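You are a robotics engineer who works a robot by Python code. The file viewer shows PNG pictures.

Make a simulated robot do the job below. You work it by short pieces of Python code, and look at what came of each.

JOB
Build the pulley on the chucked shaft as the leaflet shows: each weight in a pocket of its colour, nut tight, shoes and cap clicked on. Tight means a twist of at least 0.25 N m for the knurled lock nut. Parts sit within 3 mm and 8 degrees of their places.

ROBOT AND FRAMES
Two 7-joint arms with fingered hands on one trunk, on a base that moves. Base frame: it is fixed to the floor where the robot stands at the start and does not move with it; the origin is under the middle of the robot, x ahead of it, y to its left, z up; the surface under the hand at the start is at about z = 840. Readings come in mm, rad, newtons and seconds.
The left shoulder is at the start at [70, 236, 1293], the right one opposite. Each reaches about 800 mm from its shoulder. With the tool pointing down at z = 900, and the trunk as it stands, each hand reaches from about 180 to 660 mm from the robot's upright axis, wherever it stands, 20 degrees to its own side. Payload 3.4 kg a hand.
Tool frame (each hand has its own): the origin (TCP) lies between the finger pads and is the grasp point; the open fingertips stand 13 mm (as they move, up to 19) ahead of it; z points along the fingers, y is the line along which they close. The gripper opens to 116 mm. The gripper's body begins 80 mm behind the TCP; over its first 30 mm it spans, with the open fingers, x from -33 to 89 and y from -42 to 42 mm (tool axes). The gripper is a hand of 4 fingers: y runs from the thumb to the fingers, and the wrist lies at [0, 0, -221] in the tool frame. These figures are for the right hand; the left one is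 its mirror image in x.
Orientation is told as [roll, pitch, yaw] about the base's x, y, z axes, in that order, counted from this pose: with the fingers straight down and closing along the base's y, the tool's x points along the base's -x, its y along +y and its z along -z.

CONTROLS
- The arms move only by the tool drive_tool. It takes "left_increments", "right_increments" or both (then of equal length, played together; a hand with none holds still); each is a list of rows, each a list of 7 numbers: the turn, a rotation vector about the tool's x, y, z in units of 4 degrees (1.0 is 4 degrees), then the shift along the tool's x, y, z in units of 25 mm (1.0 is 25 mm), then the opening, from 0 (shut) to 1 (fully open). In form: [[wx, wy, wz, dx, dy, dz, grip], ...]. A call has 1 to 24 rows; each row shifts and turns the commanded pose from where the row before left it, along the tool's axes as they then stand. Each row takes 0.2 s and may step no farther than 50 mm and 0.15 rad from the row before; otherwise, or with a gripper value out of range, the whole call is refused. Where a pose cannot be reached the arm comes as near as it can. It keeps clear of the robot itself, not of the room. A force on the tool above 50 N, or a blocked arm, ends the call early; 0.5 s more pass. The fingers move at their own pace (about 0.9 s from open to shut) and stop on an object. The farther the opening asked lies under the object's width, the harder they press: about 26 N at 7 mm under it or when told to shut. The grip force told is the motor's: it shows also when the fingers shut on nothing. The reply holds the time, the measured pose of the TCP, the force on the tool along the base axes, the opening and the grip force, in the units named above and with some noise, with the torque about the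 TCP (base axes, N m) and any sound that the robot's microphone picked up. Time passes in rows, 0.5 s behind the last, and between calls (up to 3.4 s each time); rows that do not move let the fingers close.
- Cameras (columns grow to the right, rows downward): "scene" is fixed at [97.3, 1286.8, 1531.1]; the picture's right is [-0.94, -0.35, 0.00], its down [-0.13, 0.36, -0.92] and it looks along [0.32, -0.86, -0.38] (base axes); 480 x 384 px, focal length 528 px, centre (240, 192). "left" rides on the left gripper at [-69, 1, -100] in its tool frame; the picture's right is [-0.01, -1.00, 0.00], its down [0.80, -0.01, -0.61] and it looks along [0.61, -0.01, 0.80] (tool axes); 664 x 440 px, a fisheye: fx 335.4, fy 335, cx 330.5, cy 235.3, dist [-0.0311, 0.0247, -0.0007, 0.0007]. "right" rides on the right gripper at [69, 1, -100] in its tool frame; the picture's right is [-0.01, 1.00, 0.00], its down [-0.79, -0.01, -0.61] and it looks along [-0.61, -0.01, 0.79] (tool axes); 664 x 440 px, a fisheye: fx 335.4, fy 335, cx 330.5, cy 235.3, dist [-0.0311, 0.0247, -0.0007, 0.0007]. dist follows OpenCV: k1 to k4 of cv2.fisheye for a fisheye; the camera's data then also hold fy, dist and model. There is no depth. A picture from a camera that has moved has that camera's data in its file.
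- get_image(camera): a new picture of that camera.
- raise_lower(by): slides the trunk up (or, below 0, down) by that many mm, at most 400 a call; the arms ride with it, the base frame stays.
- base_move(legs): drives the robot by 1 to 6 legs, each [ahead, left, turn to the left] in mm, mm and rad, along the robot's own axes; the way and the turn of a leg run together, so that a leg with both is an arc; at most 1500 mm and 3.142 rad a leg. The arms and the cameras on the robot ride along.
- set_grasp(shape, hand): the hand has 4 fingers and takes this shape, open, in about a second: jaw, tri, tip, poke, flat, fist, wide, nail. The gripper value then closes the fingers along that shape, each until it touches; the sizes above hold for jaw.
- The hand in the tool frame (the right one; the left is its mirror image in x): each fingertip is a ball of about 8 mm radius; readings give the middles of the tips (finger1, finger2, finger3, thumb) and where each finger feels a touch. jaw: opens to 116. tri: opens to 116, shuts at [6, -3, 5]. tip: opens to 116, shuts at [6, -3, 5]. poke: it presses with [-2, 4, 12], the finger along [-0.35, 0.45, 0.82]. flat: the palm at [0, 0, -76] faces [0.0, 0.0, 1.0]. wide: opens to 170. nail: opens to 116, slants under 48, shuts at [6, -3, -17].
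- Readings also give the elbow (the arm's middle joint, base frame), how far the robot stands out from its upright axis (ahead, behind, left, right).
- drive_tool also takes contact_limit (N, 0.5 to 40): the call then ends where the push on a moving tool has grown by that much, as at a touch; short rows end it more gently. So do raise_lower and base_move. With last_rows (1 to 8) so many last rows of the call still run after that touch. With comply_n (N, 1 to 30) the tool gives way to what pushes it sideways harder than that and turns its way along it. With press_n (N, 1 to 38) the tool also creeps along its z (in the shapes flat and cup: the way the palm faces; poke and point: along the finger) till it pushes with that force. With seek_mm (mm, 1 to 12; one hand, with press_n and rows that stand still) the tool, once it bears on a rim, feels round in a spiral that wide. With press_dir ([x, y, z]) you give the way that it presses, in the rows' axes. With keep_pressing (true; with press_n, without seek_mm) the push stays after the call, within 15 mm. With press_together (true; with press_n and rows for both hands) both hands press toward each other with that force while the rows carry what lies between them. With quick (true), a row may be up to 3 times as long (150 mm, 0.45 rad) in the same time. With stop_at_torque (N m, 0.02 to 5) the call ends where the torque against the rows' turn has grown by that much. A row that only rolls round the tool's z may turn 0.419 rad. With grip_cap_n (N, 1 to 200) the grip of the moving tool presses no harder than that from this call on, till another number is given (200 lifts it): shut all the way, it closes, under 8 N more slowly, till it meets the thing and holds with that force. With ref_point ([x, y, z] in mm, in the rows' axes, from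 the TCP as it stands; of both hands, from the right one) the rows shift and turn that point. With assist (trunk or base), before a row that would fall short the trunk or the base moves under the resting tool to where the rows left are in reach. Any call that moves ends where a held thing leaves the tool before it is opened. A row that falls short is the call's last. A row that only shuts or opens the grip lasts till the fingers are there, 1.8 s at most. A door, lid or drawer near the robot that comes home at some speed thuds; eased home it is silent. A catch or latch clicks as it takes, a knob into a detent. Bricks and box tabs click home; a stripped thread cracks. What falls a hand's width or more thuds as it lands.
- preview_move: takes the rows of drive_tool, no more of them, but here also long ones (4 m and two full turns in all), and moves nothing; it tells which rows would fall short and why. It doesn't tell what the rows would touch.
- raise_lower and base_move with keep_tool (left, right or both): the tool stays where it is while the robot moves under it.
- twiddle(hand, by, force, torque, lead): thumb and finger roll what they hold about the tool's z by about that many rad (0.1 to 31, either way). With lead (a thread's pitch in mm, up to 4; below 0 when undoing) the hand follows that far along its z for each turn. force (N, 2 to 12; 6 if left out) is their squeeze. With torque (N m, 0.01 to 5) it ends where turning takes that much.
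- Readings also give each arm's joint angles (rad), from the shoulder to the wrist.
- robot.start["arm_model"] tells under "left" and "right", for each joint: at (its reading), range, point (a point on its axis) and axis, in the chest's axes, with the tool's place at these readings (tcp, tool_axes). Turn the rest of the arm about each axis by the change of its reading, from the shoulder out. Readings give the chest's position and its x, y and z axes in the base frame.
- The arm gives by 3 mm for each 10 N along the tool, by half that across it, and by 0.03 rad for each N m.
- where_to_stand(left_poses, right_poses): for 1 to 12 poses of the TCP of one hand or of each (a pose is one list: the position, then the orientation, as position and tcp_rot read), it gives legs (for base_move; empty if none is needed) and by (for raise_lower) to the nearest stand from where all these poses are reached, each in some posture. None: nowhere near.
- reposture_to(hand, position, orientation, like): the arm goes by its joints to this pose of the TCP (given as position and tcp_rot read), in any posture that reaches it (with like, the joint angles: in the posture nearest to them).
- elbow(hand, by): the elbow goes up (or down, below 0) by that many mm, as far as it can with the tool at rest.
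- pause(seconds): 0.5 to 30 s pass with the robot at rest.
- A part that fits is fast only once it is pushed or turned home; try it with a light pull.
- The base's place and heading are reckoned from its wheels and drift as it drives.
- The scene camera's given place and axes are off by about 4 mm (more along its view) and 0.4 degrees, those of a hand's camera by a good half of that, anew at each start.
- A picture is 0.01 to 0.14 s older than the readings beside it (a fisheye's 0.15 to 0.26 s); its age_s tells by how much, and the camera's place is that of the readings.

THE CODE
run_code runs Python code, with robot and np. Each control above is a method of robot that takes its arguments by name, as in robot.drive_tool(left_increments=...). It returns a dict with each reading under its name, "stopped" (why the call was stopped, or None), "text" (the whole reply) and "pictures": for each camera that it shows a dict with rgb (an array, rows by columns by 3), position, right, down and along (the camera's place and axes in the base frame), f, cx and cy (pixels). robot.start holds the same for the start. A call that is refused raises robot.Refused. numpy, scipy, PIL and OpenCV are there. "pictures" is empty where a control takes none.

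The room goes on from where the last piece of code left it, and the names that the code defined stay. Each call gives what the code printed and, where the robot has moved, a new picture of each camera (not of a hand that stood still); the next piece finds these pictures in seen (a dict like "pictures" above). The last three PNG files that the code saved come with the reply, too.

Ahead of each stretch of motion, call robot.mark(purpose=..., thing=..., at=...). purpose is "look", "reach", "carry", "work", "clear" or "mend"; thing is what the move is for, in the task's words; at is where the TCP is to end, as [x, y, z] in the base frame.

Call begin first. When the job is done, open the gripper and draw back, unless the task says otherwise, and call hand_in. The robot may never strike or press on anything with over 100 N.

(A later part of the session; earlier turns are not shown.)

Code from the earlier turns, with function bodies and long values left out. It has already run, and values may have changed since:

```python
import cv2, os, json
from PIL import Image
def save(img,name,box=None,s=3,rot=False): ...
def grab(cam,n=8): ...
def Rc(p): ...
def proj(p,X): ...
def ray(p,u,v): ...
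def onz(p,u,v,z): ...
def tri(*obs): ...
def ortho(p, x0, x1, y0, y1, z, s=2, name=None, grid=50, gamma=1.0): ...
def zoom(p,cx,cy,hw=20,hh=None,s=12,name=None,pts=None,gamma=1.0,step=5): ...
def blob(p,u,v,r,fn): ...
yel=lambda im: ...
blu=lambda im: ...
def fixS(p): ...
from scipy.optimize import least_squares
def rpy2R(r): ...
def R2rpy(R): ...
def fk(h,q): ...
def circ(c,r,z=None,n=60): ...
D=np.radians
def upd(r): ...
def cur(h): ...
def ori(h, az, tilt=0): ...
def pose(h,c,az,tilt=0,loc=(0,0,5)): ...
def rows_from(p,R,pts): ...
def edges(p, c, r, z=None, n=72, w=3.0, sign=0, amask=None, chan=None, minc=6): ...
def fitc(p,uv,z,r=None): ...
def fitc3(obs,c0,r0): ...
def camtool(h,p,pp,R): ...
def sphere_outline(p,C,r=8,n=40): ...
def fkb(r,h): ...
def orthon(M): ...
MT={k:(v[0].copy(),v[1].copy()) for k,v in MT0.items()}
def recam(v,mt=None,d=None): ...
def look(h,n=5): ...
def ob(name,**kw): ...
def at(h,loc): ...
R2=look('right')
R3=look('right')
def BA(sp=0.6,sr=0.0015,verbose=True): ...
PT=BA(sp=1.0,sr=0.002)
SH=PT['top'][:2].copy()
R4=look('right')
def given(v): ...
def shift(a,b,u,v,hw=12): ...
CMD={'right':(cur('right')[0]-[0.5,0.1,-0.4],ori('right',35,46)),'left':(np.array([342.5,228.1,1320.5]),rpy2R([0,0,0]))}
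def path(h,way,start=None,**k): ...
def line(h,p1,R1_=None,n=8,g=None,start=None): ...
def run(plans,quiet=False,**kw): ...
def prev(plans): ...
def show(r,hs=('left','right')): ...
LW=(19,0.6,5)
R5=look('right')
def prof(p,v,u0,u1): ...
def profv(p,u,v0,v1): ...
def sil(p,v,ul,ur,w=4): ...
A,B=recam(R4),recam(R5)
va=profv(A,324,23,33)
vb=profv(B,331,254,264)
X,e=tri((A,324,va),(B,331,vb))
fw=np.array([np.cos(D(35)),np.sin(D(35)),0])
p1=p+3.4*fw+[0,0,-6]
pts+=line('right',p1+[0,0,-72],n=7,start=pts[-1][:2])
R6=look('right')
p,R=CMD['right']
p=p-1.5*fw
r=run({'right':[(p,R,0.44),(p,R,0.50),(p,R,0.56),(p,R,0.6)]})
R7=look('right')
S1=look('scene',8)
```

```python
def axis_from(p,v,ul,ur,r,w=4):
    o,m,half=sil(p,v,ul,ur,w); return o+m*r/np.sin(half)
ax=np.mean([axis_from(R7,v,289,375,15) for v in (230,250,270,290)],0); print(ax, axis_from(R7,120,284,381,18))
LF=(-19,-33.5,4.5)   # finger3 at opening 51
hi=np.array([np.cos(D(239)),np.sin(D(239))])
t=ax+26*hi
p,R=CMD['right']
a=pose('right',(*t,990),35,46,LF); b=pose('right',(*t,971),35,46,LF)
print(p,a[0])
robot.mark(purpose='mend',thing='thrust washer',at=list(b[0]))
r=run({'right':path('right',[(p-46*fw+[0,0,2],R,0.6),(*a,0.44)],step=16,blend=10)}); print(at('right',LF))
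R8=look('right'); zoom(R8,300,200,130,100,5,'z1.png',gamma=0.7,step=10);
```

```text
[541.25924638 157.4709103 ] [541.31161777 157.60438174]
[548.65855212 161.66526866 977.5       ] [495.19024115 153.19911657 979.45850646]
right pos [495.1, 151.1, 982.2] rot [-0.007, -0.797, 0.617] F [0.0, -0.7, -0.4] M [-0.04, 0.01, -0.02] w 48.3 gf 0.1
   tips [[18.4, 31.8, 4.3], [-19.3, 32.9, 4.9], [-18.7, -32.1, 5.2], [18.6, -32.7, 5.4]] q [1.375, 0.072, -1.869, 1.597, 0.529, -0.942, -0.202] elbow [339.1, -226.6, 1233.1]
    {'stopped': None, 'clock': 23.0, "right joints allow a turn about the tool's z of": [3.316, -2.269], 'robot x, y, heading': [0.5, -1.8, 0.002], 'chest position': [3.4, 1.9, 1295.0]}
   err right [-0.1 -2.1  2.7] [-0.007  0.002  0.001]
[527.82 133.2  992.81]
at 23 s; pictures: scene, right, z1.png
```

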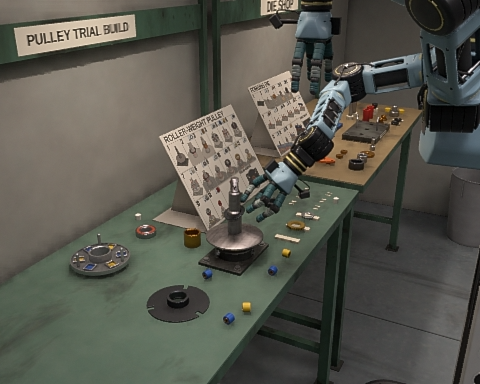

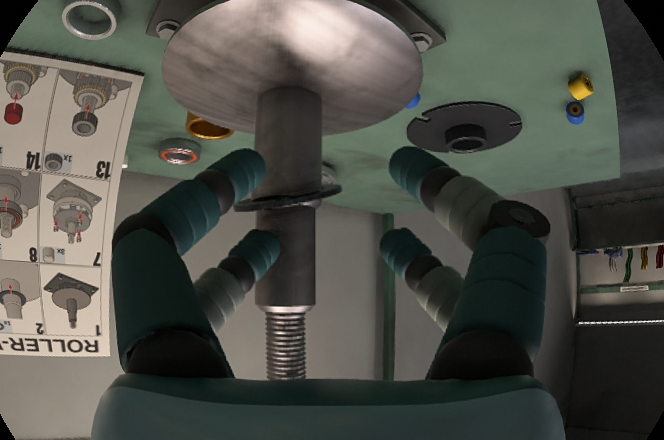

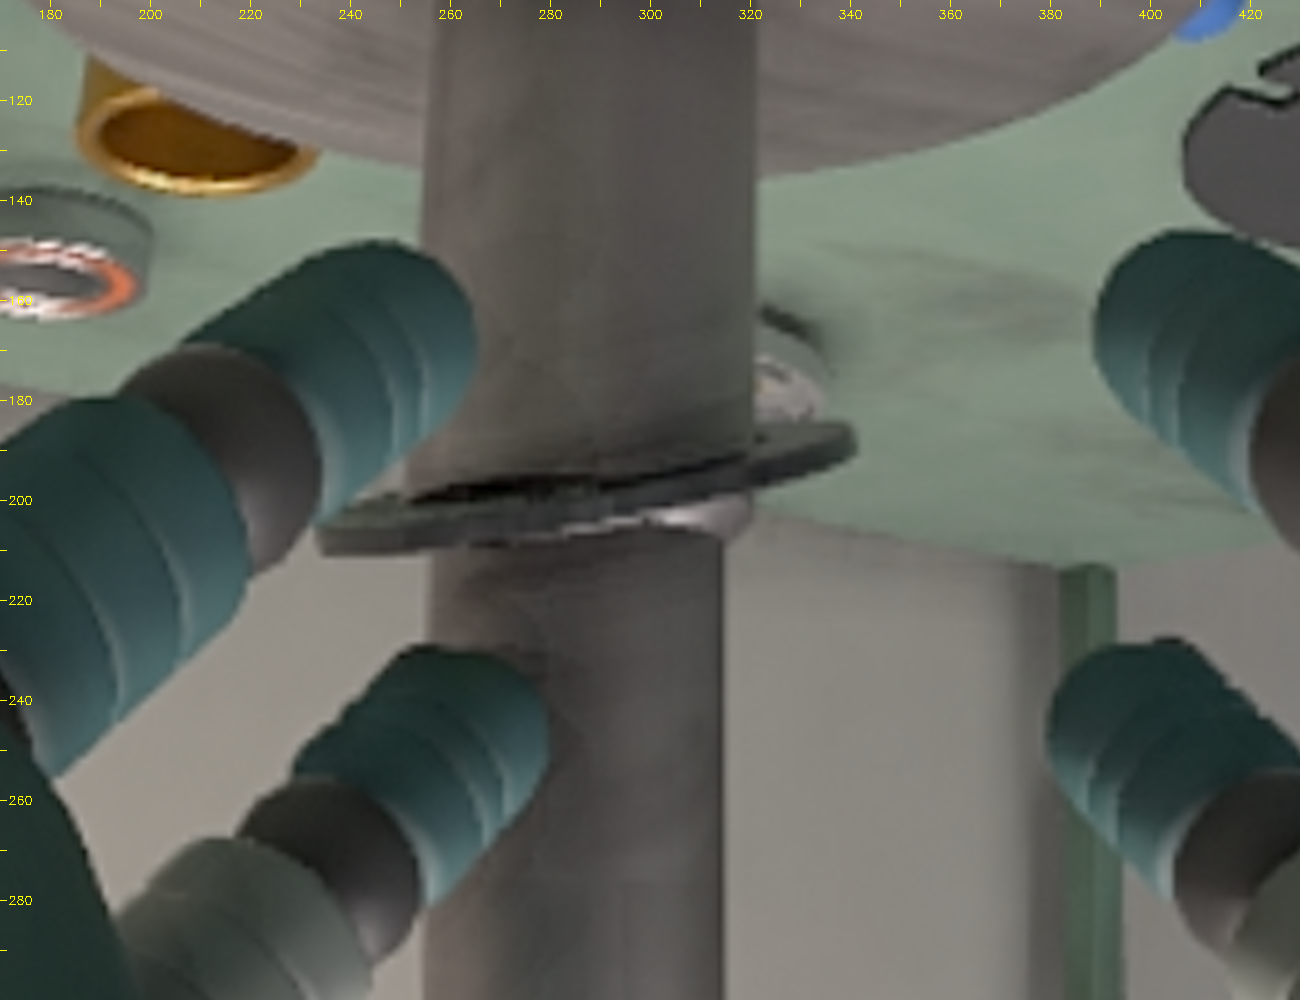

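```python
p,R=CMD['right']
p1=p+[0.7,1.2,-5]
pts=line('right',p1,n=2); pts+=line('right',p1+[0,0,-15],n=8,start=pts[-1][:2])
r=run({'right':pts},contact_limit=6); print(at('right',LF))
R9=look('right'); zoom(R9,300,180,130,110,5,'z1.png',gamma=0.7,step=10);
```

```text
right pos [494.7, 153.5, 970.3] rot [-0.015, -0.803, 0.625] F [-0.1, 0.6, 0.3] M [-0.08, -0.05, 0.02] w 50.5 gf 0.0
   tips [[19.6, 33.8, 4.4], [-19.3, 33.2, 5.1], [-18.7, -32.7, 4.9], [17.5, -33.8, 4.8]] q [1.344, 0.058, -1.881, 1.564, 0.492, -0.929, -0.195] elbow [335.1, -223.0, 1225.5]
    {'stopped': "stopped in row 10 (right hand): the force on the tool changed by as much as was asked; the commanded pose now lies on the row's line, as far along as the tool got", 'clock': 25.5, 'right_touch': [None, None, [-14.0, -36.0, 12.8], None], "right joints allow a turn about the tool's z of": [3.316, -2.094], 'robot x, y, heading': [0.5, -1.8, 0.002], 'chest position': [3.4, 2.0, 1294.9]}
   err right [-1.2 -0.9  0. ] [-0.008 -0.006  0.003]
[527.37 135.68 981.19]
at 25 s; pictures: scene, right, z1.png
```

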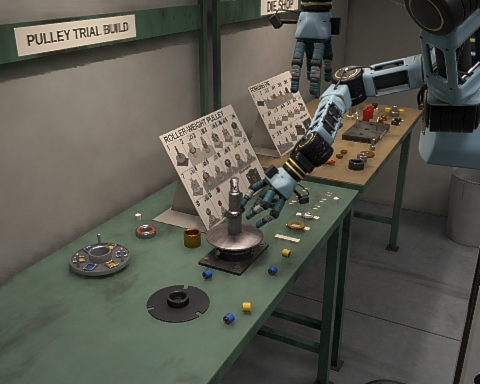

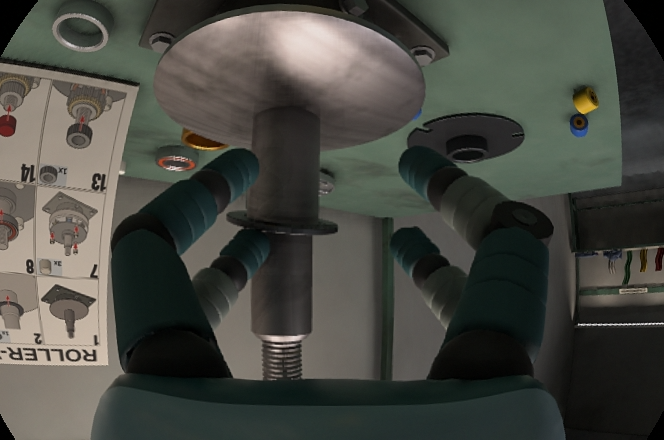

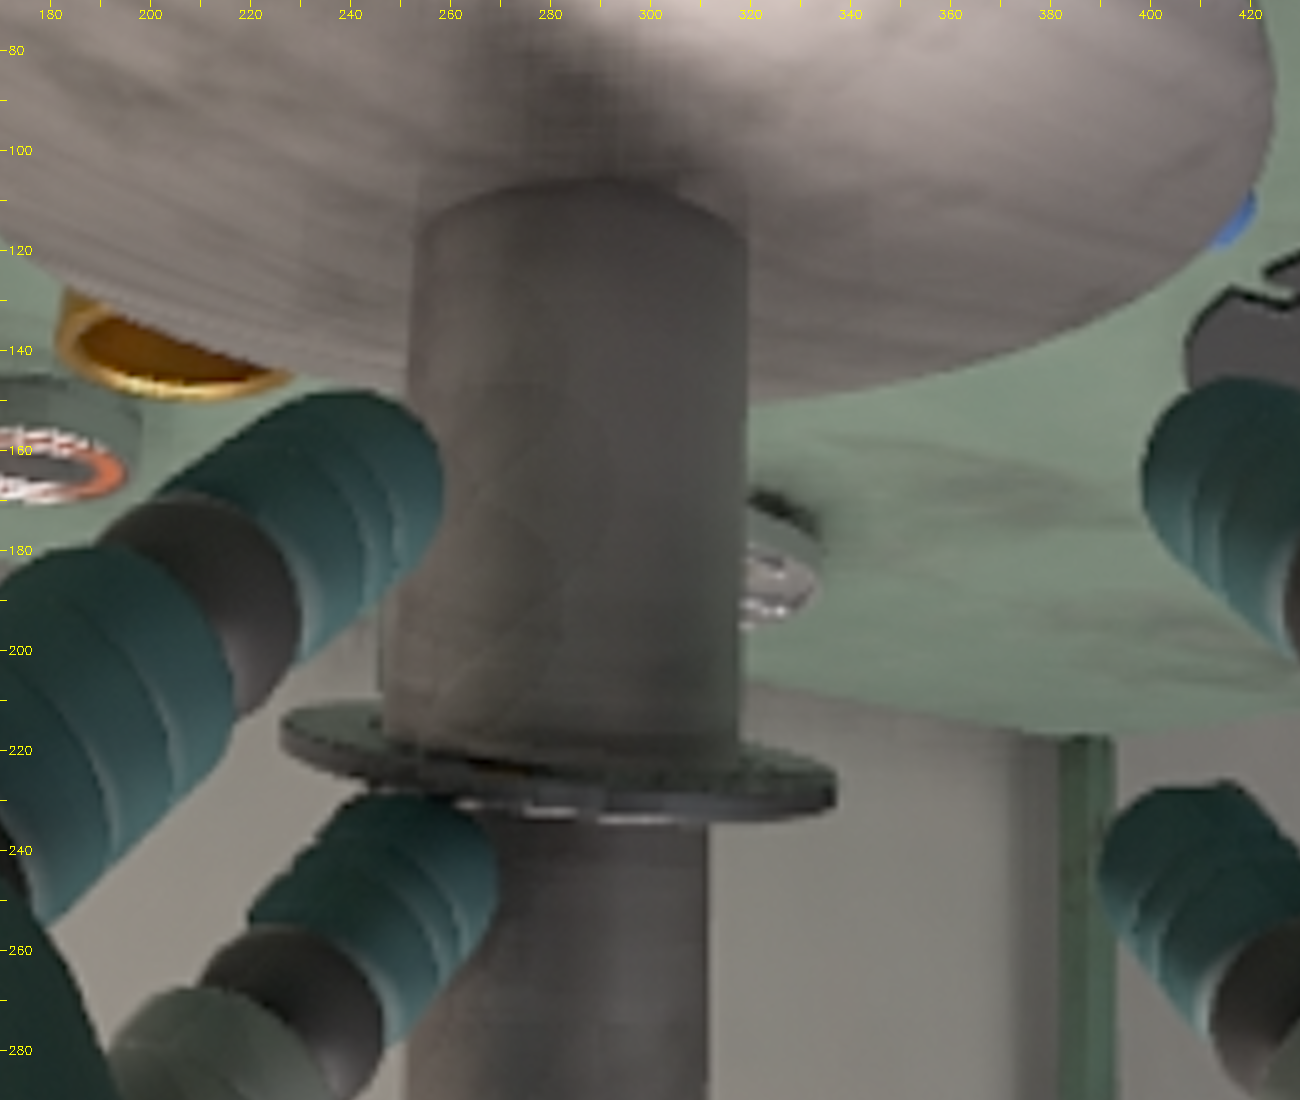

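```python
R9=look('right',8); S1=look('scene',10)
ax9=np.mean([axis_from(R9,v,ul,ur,18) for v,ul,ur in ((130,252,320),(140,252,320))],0); print(ax9,axis_from(R9,310,251,312,15))
def tring(c,r,hi_az,tilt,dz=0,n=72):
    a=np.linspace(0,2*np.pi,n,endpoint=False)
    h=np.array([np.cos(D(hi_az)),np.sin(D(hi_az)),0]); l=np.array([-h[1],h[0],0])
    u=h*np.cos(D(tilt))+np.array([0,0,np.sin(D(tilt))]); nn=np.cross(u,l)
    return np.array(c)+r*(np.outer(np.cos(a),u)+np.outer(np.sin(a),l))+dz*nn
c=(*ax9,964.5)
pts=np.vstack([tring(c,28,200,14,1.2),tring(c,28,200,14,-1.2)])
zoom(R9,282,222,70,25,10,'z1.png',gamma=0.6,pts=proj(R9,pts),step=5); zoom(S1,236,210,22,16,25,'z2.png',gamma=0.7,pts=proj(S1,tring(c,28,200,14,0)));
```

```text
[541.29904875 158.16281353] [539.87614631 157.28588296]
at 25 s; pictures: z1.png, z2.png
```

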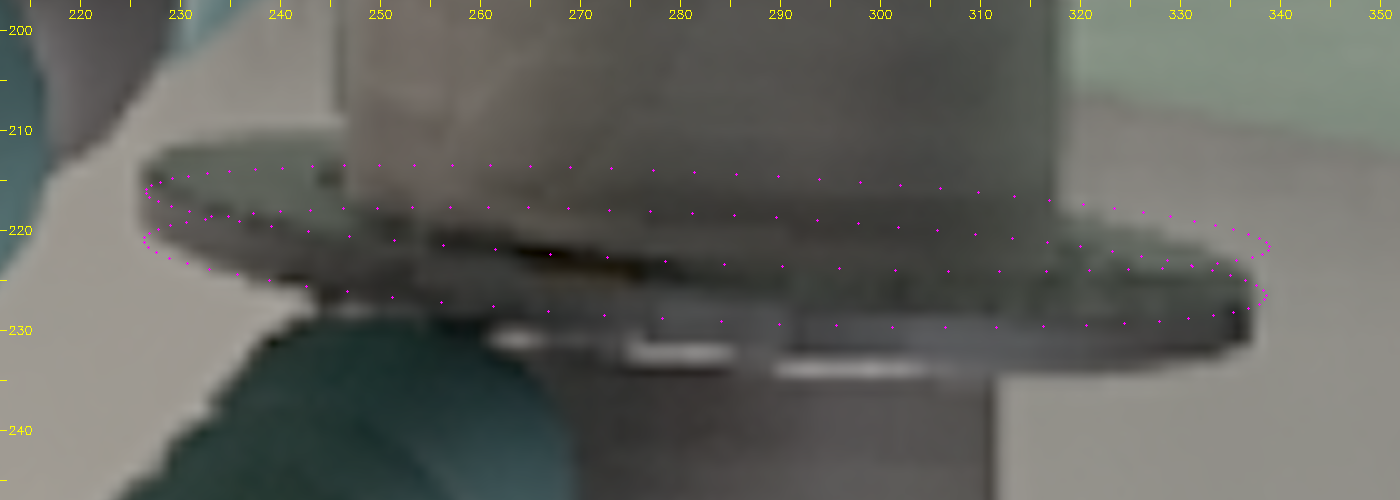

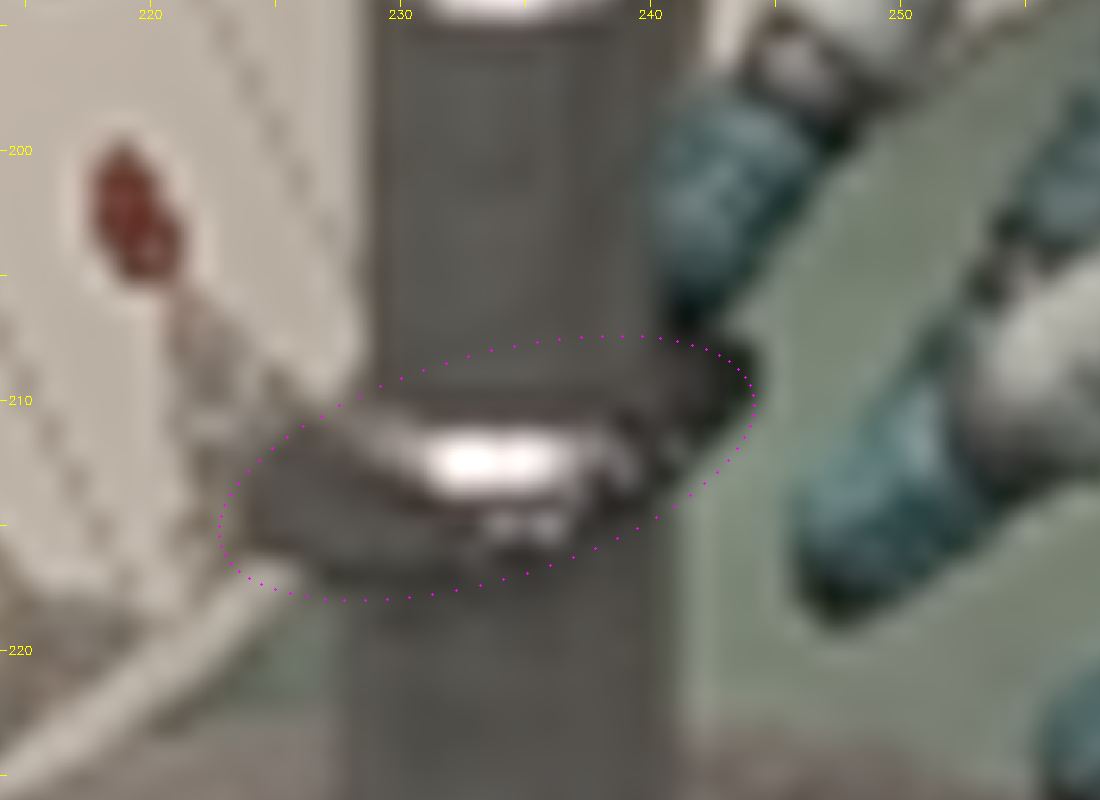

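```python
top=np.array([(226.3,219),(232,223.5),(245,228.3),(265,231.5),(280,233.2),(297,234.7),(315,234.7),(328,233.8),(337,231)])
bot=np.array([(226.3,214),(232,211.3),(244,210),(320,218.8),(330,221),(337,225)])
def f(q):
    c=(q[4],q[5],q[0]); T=proj(R9,tring(c,27.7,q[1],q[2],1.25,720)); B=proj(R9,tring(c,27.7,q[1],q[2],-1.25,720))
    return np.r_[[np.linalg.norm(T-u,axis=1).min() for u in top],[np.linalg.norm(B-u,axis=1).min() for u in bot],(q[4]-ax9[0])/1.5,(q[5]-ax9[1])/1.5]
s=least_squares(f,[965,190,17,0,*ax9],diff_step=None,x_scale=[1,5,1,1,1,1]); print(s.x.round(1),s.fun.round(1))
```

```text
[   964.9    190.5     17.6 -21251.     541.2    157.7] [ 0.2  0.2  0.7  0.3  0.1  0.1  0.4  0.5  0.3  0.2  0.   0.3  0.4  0.2  0.1 -0.  -0.3]
at 25 s; pictures: none, as the robot has not moved
```

```python
cw=np.array([541.2,157.7,965.2]); AZ=11
f2=np.array([np.cos(D(AZ)),np.sin(D(AZ)),0])
p,R=CMD['right']
a=pose('right',cw-52*f2+[0,0,0],AZ+6,44,LW); b=pose('right',cw-30*f2,AZ,43,LW); c=pose('right',cw,AZ,43,LW)
way=[(p+[0,0,7]-4*fw,R,0.44),(*a,0.6),(*b,0.6),(*c,0.6)]
prev({'right':way})
robot.mark(purpose='mend',thing='thrust washer',at=list(c[0]))
r=run({'right':path('right',way,step=14,astep=0.1,blend=6)}); print(at('right',LW))
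R10=look('right'); zoom(R10,330,170,120,70,6,'z1.png',gamma=0.7,step=10);
print(axis_from(R10,250,289,375,15,8))
```

```text
every row is in reach
right fingertips at the last pose, as now bent (base frame): [[534.0, 189.0, 964.0], [561.0, 194.0, 989.0], [573.0, 129.0, 990.0], [547.0, 123.0, 965.0]]
right pos [549.5, 157.6, 980.5] rot [-0.006, -0.747, 0.192] F [0.7, -0.2, -0.1] M [0.0, 0.0, 0.02] w 70.9 gf 0.1
   tips [[18.7, 43.5, 4.8], [-19.2, 42.9, 4.5], [-18.4, -44.8, 5.2], [17.8, -42.9, 5.0]] q [1.288, -0.19, -1.754, 1.162, 0.593, -1.166, -0.112] elbow [319.3, -158.5, 1216.3]
    {'stopped': None, 'clock': 27.7, "right joints allow a turn about the tool's z of": [2.967, -3.142], 'robot x, y, heading': [0.5, -1.8, 0.002], 'chest position': [3.4, 2.5, 1295.0]}
   err right [-2.1 -1.5 -1.3] [-0.005  0.003 -0.004]
[539.04 156.15 963.92]
[542.04005551 157.16014018]
at 28 s; pictures: scene, right, z1.png
```

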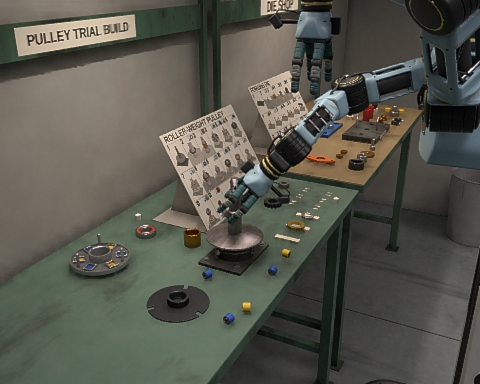

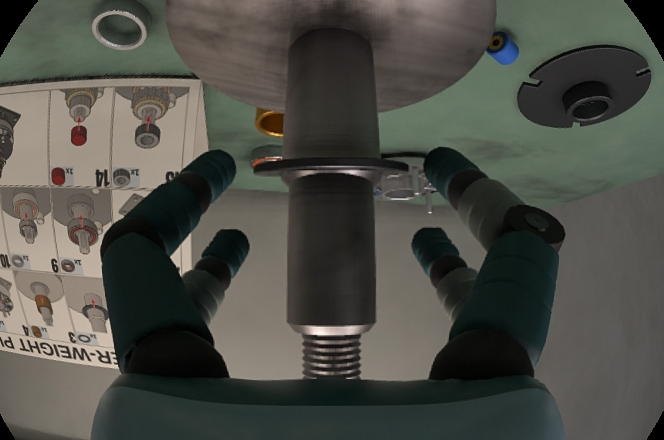

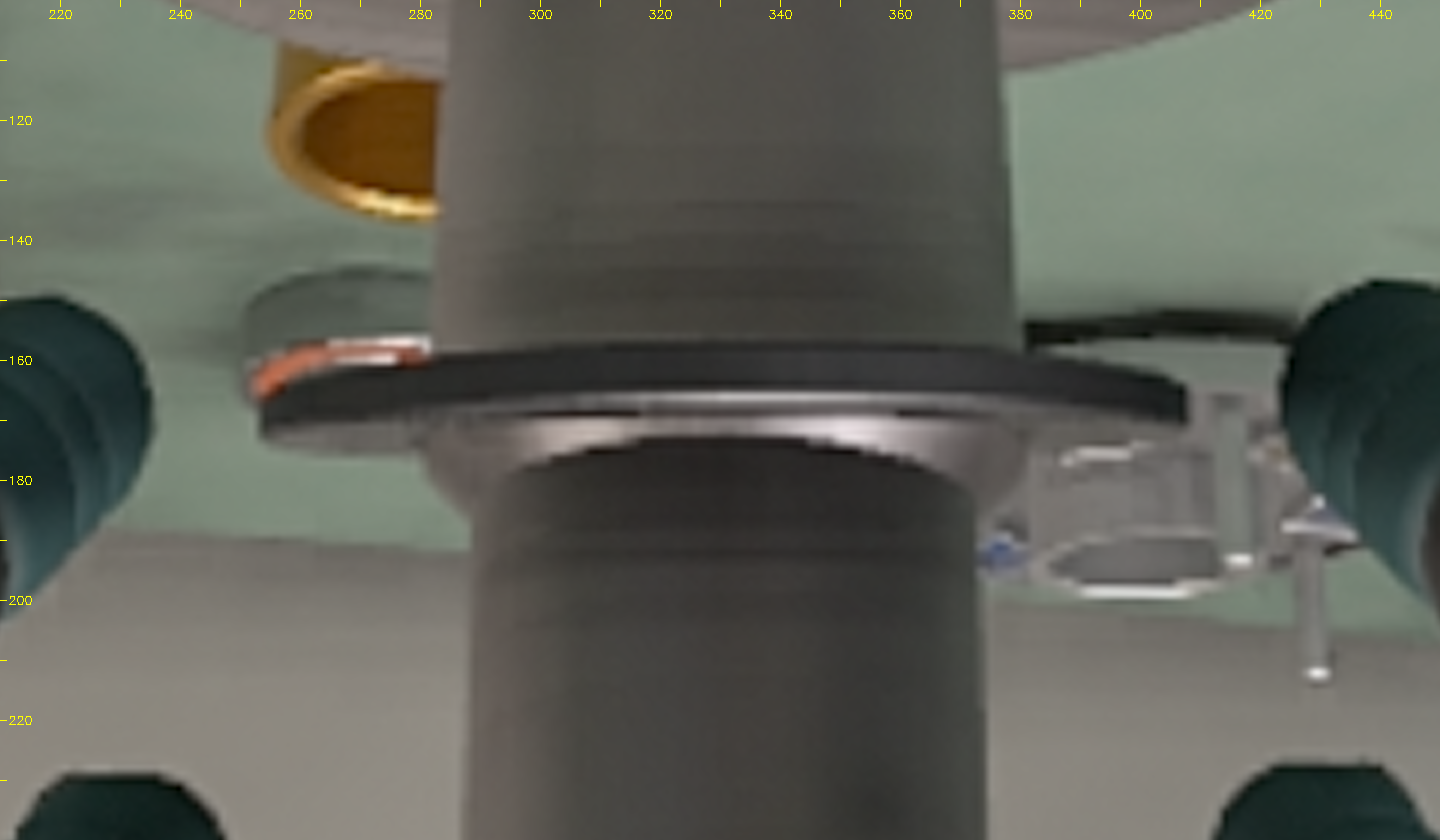

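```python
p,R=CMD['right']; p=p+1.6*f2+[0,0,1.8]
r=run({'right':[(p,R,0.6),(p,R,0.38),(p,R,0.38),(p,R,0.38)]},grip_cap_n=8,quiet=True); print(r['right_touch'],r['right_grasp_force'],r['right_wrist_force'])
cc=p+R@np.array(LW)
pts=[(*pose('right',cc+[0,0,-2*t],AZ,43+17*t,LW),0.38) for t in np.linspace(0,1,7)[1:]]
r=run({'right':pts},contact_limit=6); print(at('right',LW))
R11=look('right'); zoom(R11,330,170,120,70,6,'z1.png',gamma=0.7,step=10);
```

```text
[[18.1, 28.0, 5.2], None, None, [19.1, -26.1, 4.8]] 7.8 [-0.4, -0.5, 0.0]
right pos [546.0, 157.1, 982.4] rot [-0.003, -1.042, 0.194] F [1.2, -1.3, 1.2] M [-0.02, 0.02, 0.0] w 46.6 gf 8.1
   tips [[18.4, 33.6, 4.2], [-18.8, 26.9, 4.4], [-19.1, -26.1, 3.2], [17.6, -32.2, 3.7]] q [1.267, -0.176, -1.915, 1.272, 0.23, -1.211, 0.211] elbow [318.7, -164.4, 1209.6]
    {'stopped': None, 'clock': 31.4, 'right_touch': [[17.6, 28.8, 5.0], None, None, [18.1, -26.5, 4.3]], "right joints allow a turn about the tool's z of": [2.967, -3.491], 'robot x, y, heading': [0.5, -1.8, 0.002], 'chest position': [3.5, 2.1, 1294.5]}
   err right [-2.  -1.3 -1.6] [-0.002  0.005 -0.001]
[540.72 156.66 963.47]
at 31 s; pictures: scene, right, z1.png
```

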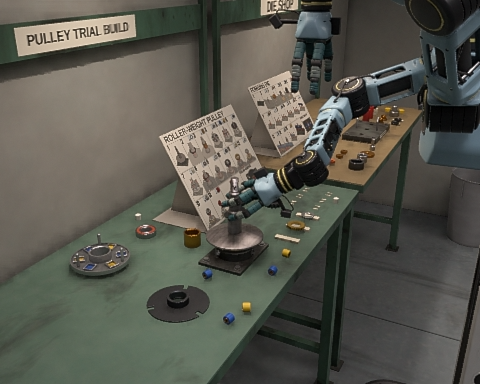

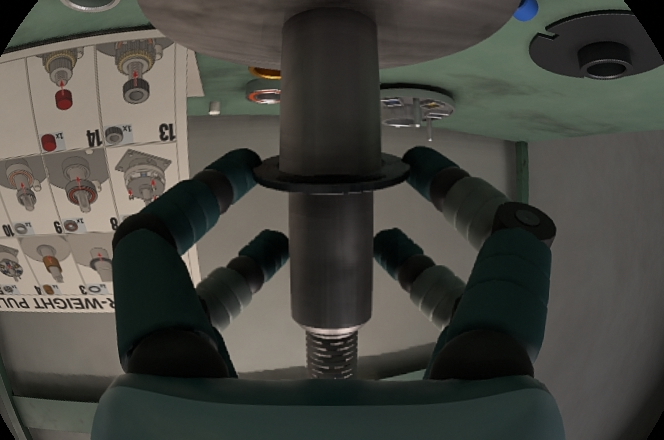

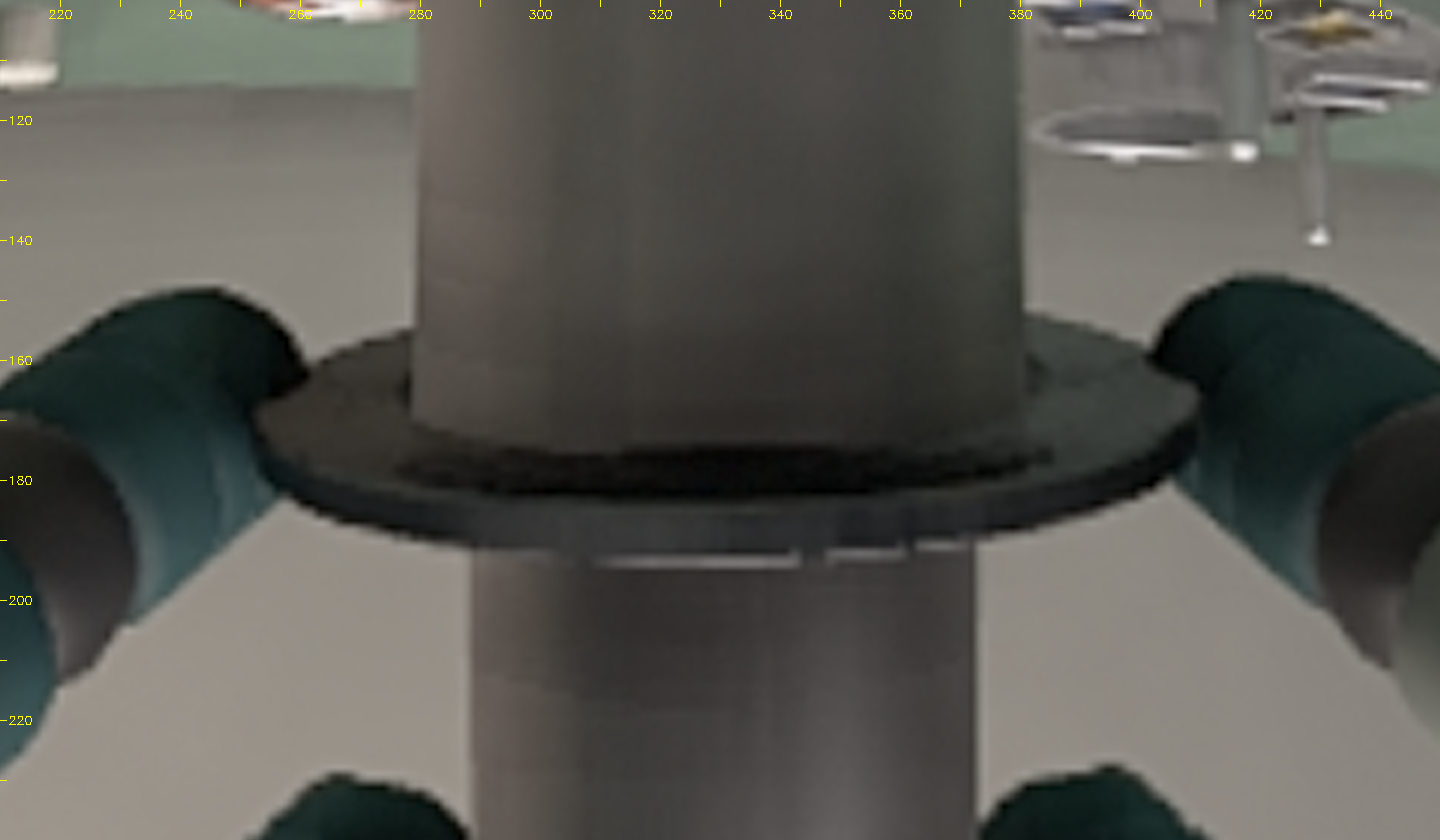

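```python
p,R=CMD['right']
r=run({'right':line('right',p+[0,-0.6,3.5]-0.8*f2,n=3)+[(p+[0,-0.6,3.5]-0.8*f2,R,0.38)]*2}); print(at('right',LW))
R12=look('right'); zoom(R12,330,170,120,70,6,'z1.png',gamma=0.5,step=10);
```

```text
right pos [545.8, 157.2, 984.9] rot [-0.002, -1.042, 0.193] F [0.4, -0.4, -0.2] M [0.06, 0.01, 0.02] w 45.6 gf 3.4
   tips [[18.4, 33.6, 4.2], [-18.9, 25.9, 3.9], [-18.5, -25.4, 3.4], [17.6, -32.2, 3.7]] q [1.272, -0.171, -1.911, 1.285, 0.234, -1.216, 0.209] elbow [319.1, -164.6, 1210.0]
    {'stopped': None, 'clock': 33.1, 'left_mean force': [0.24, 0.24, -0.19], 'right_mean force': [0.13, -0.3, -0.42], 'right_touch': [[18.1, 28.0, 5.2], None, None, [18.2, -26.5, 3.0]], "right joints allow a turn about the tool's z of": [2.967, -3.491], 'robot x, y, heading': [0.5, -1.8, 0.002], 'chest position': [3.4, 2.3, 1294.5]}
   err right [-1.4 -0.5 -2.6] [-0.002  0.005 -0.001]
[540.52 156.77 965.97]
at 33 s; pictures: scene, z1.png
```

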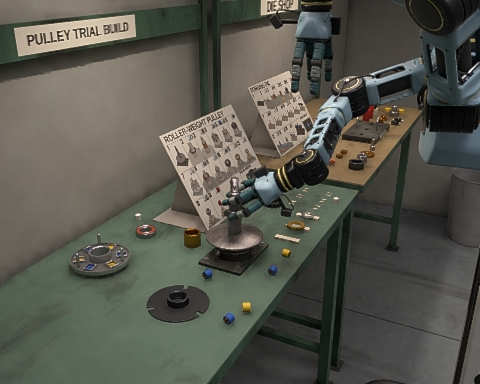

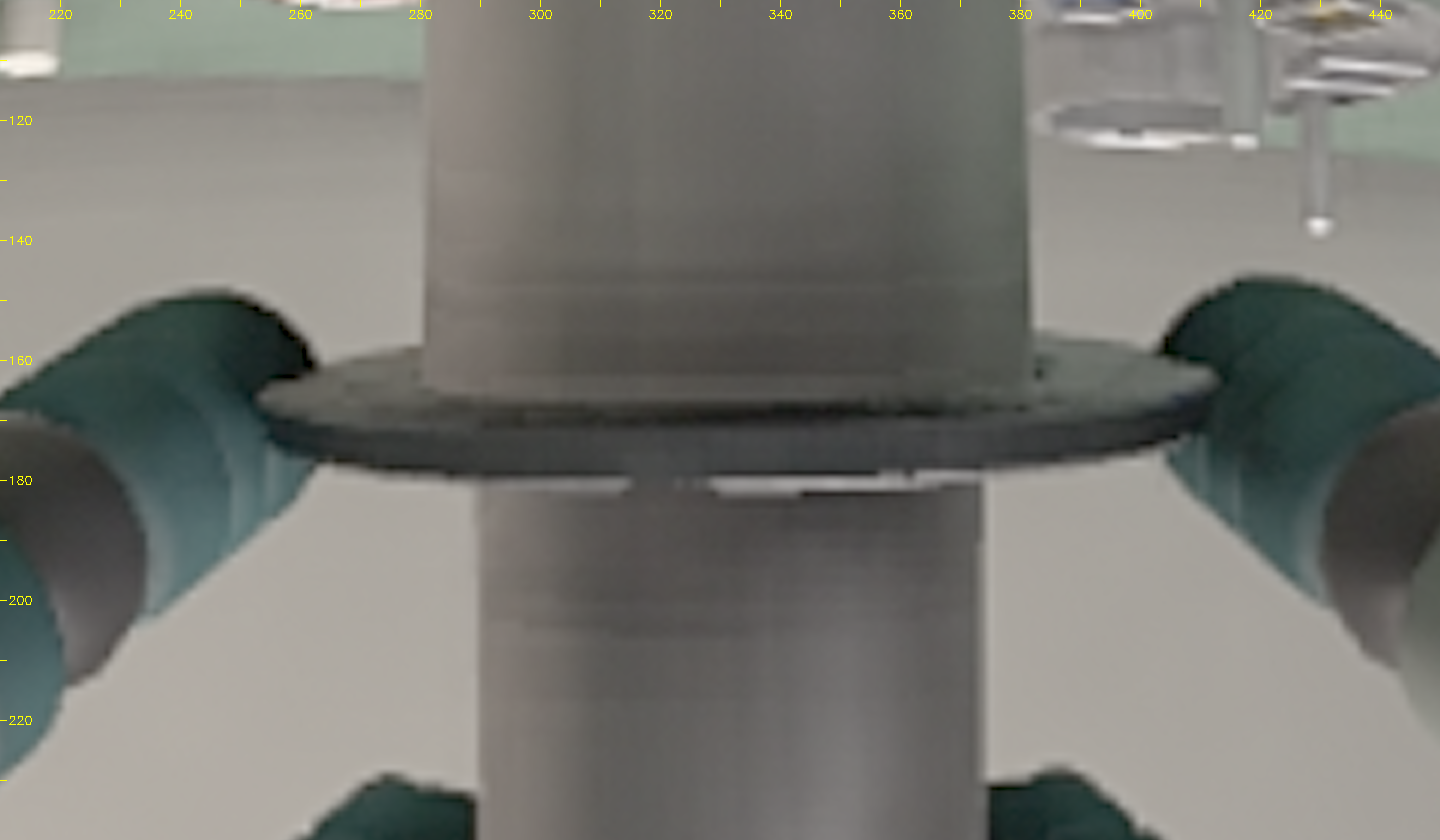

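```python
p,R=CMD['right']
p1=p+[0,0,1]-2.5*f2
r=run({'right':line('right',p1,n=2)+[(p1,R,0.38)]*2}); print(at('right',LW))
R13=look('right'); A=zoom(R13,330,170,120,40,6,gamma=0.5,step=10)
r=run({'right':line('right',p1+[0,0,-8],n=5)},contact_limit=3); print(at('right',LW))
R14=look('right'); B=zoom(R14,330,170,120,40,6,gamma=0.5,step=10); Image.fromarray(np.vstack([A,B])).save('z1.png')
```

```text
right pos [545.3, 157.1, 985.5] rot [-0.002, -1.044, 0.193] F [3.2, -0.3, -0.7] M [0.0, -0.05, 0.02] w 43.4 gf 3.8
   tips [[18.4, 33.6, 4.2], [-18.8, 21.2, 3.3], [-18.0, -21.4, 2.5], [19.0, -31.7, 5.6]] q [1.272, -0.168, -1.909, 1.297, 0.23, -1.225, 0.211] elbow [319.1, -164.6, 1207.9]
    {'stopped': None, 'clock': 34.6, 'left_mean force': [-0.09, -0.01, 0.08], 'right_mean force': [1.85, 0.51, -0.53], 'right_touch': [[18.6, 28.0, 4.4], None, None, [19.2, -26.4, 3.8]], "right joints allow a turn about the tool's z of": [2.967, -3.491], 'robot x, y, heading': [0.5, -1.8, 0.002], 'chest position': [3.0, 1.8, 1294.9]}
   err right [ 0.6 -0.1 -3. ] [-0.002  0.003 -0.001]
[540.05 156.68 966.56]
right pos [543.4, 156.5, 978.8] rot [-0.003, -1.045, 0.189] F [1.1, 0.1, -0.5] M [0.01, -0.01, 0.01] w 45.7 gf 7.7
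   tips [[18.4, 33.6, 4.2], [-19.4, 26.9, 4.7], [-18.6, -25.9, 4.3], [19.0, -31.7, 3.6]] q [1.257, -0.173, -1.92, 1.278, 0.218, -1.215, 0.22] elbow [321.5, -160.5, 1203.6]
    {'stopped': None, 'clock': 36.3, 'right_touch': [[18.8, 27.3, 5.2], None, None, [19.8, -26.4, 4.2]], "right joints allow a turn about the tool's z of": [2.967, -3.491], 'robot x, y, heading': [0.5, -1.8, 0.002], 'chest position': [2.7, 1.6, 1294.9]}
   err right [-1.3 -0.7 -1.7] [-0.002  0.002 -0.006]
[538.17 156.1  959.86]
at 36 s; pictures: scene, right, z1.png
```

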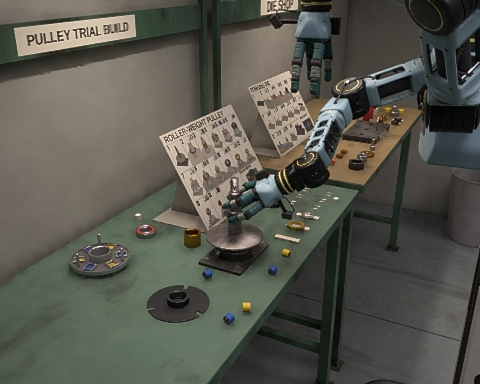

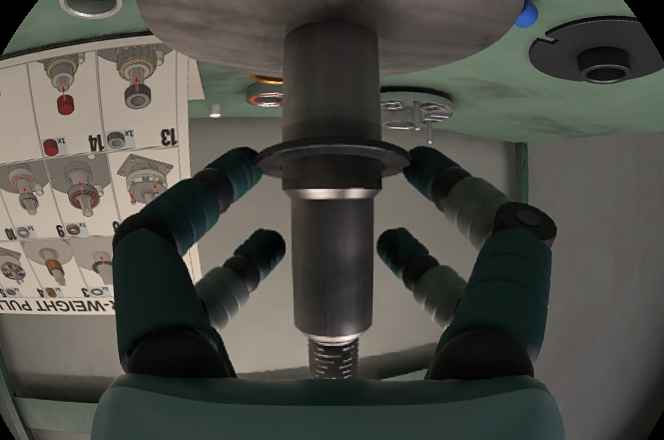

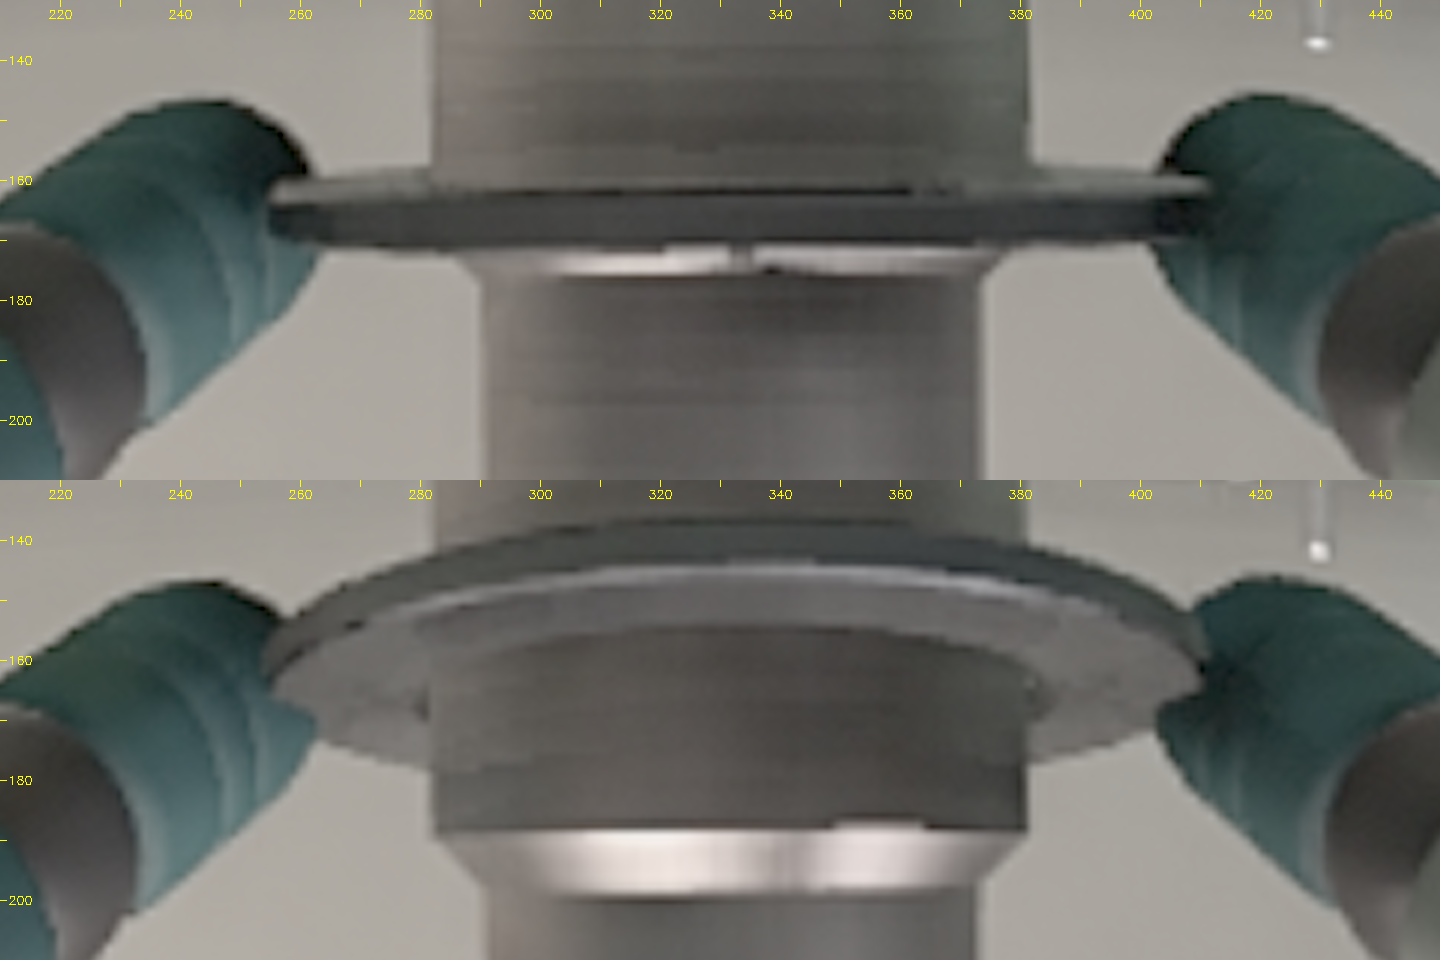

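```python
p,R=CMD['right']
p1=p+1.3*f2
robot.mark(purpose='clear',thing='thrust washer',at=list(p1-70*f2))
pts=[(p1,R,0.38),(p1,R,0.55),(p1,R,0.62),(p1,R,0.62)]
r=run({'right':pts}); print(r['text'][-200:])
R15=look('right'); S1=look('scene',8); zoom(S1,245,215,45,40,10,'z2.png');
```

```text
right pos [543.9, 156.8, 979.0] rot [-0.003, -1.043, 0.189] F [-0.4, -0.3, -0.1] M [-0.01, 0.0, -0.02] w 72.1 gf 0.1
   tips [[18.9, 44.5, 5.0], [-19.7, 42.3, 5.2], [-19.9, -44.0, 5.2], [18.9, -44.5, 4.2]] q [1.257, -0.175, -1.918, 1.274, 0.22, -1.213, 0.216] elbow [319.3, -162.6, 1206.8]
    {'stopped': None, 'clock': 38.2, 'left_mean force': [-0.18, -0.21, 0.0], 'right_mean force': [0.04, -0.21, 0.02], "right joints allow a turn about the tool's z of": [2.967, -3.491], 'robot x, y, heading': [0.5, -1.8, 0.002], 'chest position': [3.1, 2.1, 1295.6]}
   err right [-2.1 -0.6 -1.5] [-0.002  0.004 -0.006]
138.0]
robot x, y, heading: [0.5, -1.8, 0.002]
stands out: [579.0, 263.0, 497.0, 295.0]
chest position: [3.1, 2.1, 1295.6]
chest axes: [[1.0, 0.0, -0.0022], [0.0, 1.0, -0.0014], [0.0022, 0.0014, 1.0]]
at 38 s; pictures: scene, right, z2.png
```

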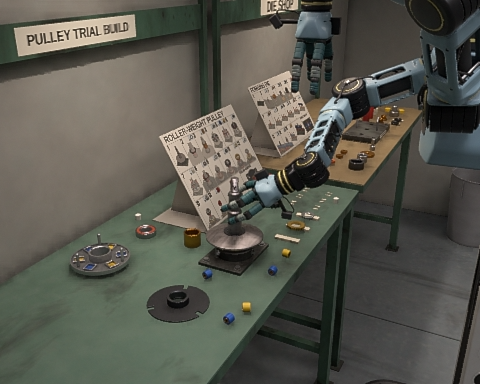

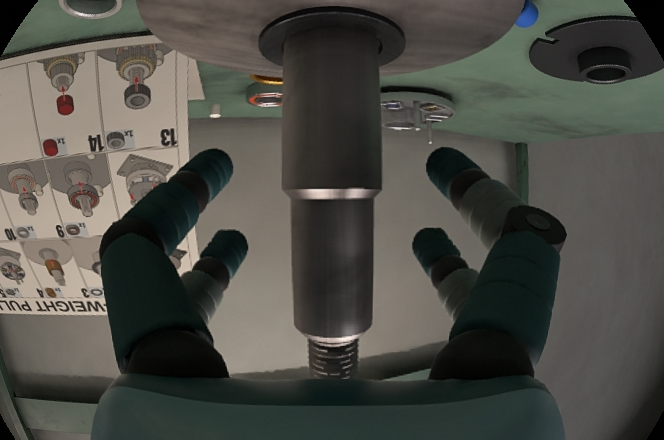

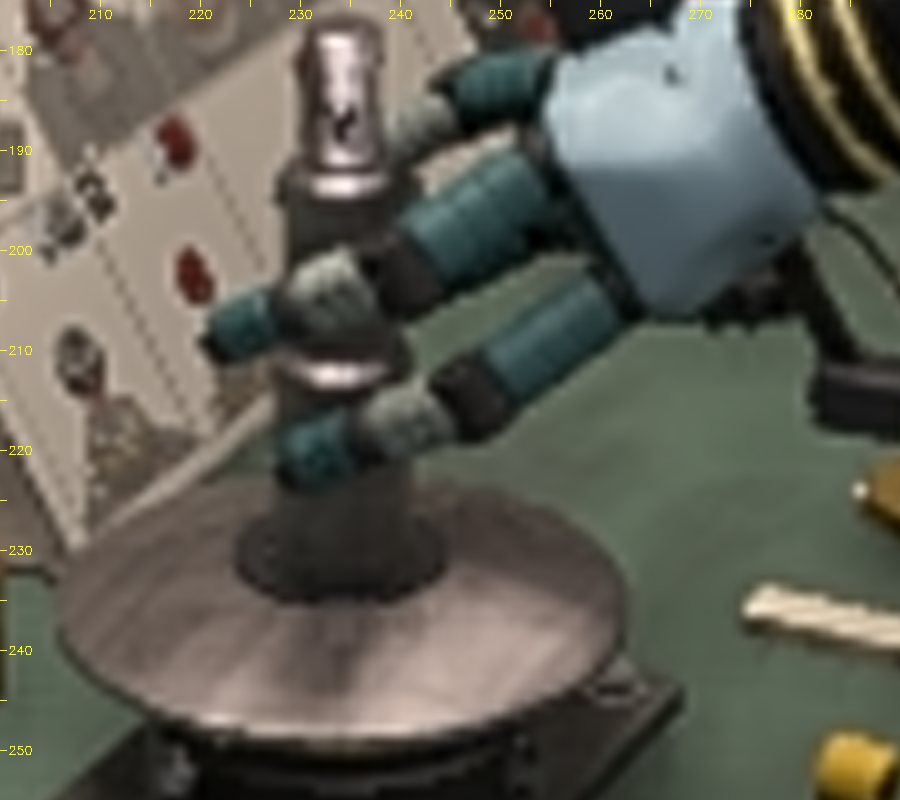

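```python
def toolplane(v,h,x,name=None,s=5):
    p=dict(v); t,M=MT[h]; p['position']=t; p['right'],p['down'],p['along']=M
    ys=np.arange(-90,90,1/s); zs=np.arange(-95,20,1/s); Z,Y=np.meshgrid(zs,ys,indexing='ij')
    uv=proj(p,np.stack([np.full_like(Y,x),Y,Z],-1)).astype(np.float32)
    im=cv2.remap(v['f32'].astype(np.float32),uv[...,0],uv[...,1],cv2.INTER_CUBIC); im=(255*(np.clip(im,0,255)/255)**0.6).astype(np.uint8)
    for y in range(-80,90,10):
        for z in range(-90,20,10): cv2.drawMarker(im,(int((y+90)*s),int((z+95)*s)),(255,255,0),cv2.MARKER_CROSS,4,1)
        cv2.putText(im,str(y),(int((y+90)*s)-10,12),0,0.4,(255,255,0),1)
    for z in range(-90,20,10): cv2.putText(im,str(z),(2,int((z+95)*s)+4),0,0.4,(255,255,0),1)
    return im
Image.fromarray(np.vstack([toolplane(R3,'right',19),toolplane(R3,'right',-19)])).save('z1.png')
def leafview(p,name,s=3,box=(0,420,0,300)):
    BL,BR,TR=PT['leafBL'],PT['leafBR'],PT['leafTR']; BL=BL.copy();BR=BR.copy(); BL[2]=BR[2]=846
    ex=(BR-BL)/np.linalg.norm(BR-BL); ey=(TR-BR); ey-=ex*(ey@ex); ey/=np.linalg.norm(ey)
    a,b=np.meshgrid(np.arange(box[0],box[1],1/s),np.arange(box[3],box[2],-1/s))
    uv=proj(p,BL+a[...,None]*ex+b[...,None]*ey).astype(np.float32)
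    im=cv2.remap(p['f32'].astype(np.float32),uv[...,0],uv[...,1],cv2.INTER_CUBIC); im=(255*(np.clip(im,0,255)/255)**0.8).astype(np.uint8)
    Image.fromarray(im).save(name)
leafview(recam(R2),'z2.png',4,(100,420,0,300)); leafview(R15,'z3.png',4,(0,300,0,300))
```

```text
at 38 s; pictures: z1.png, z2.png, z3.png
```

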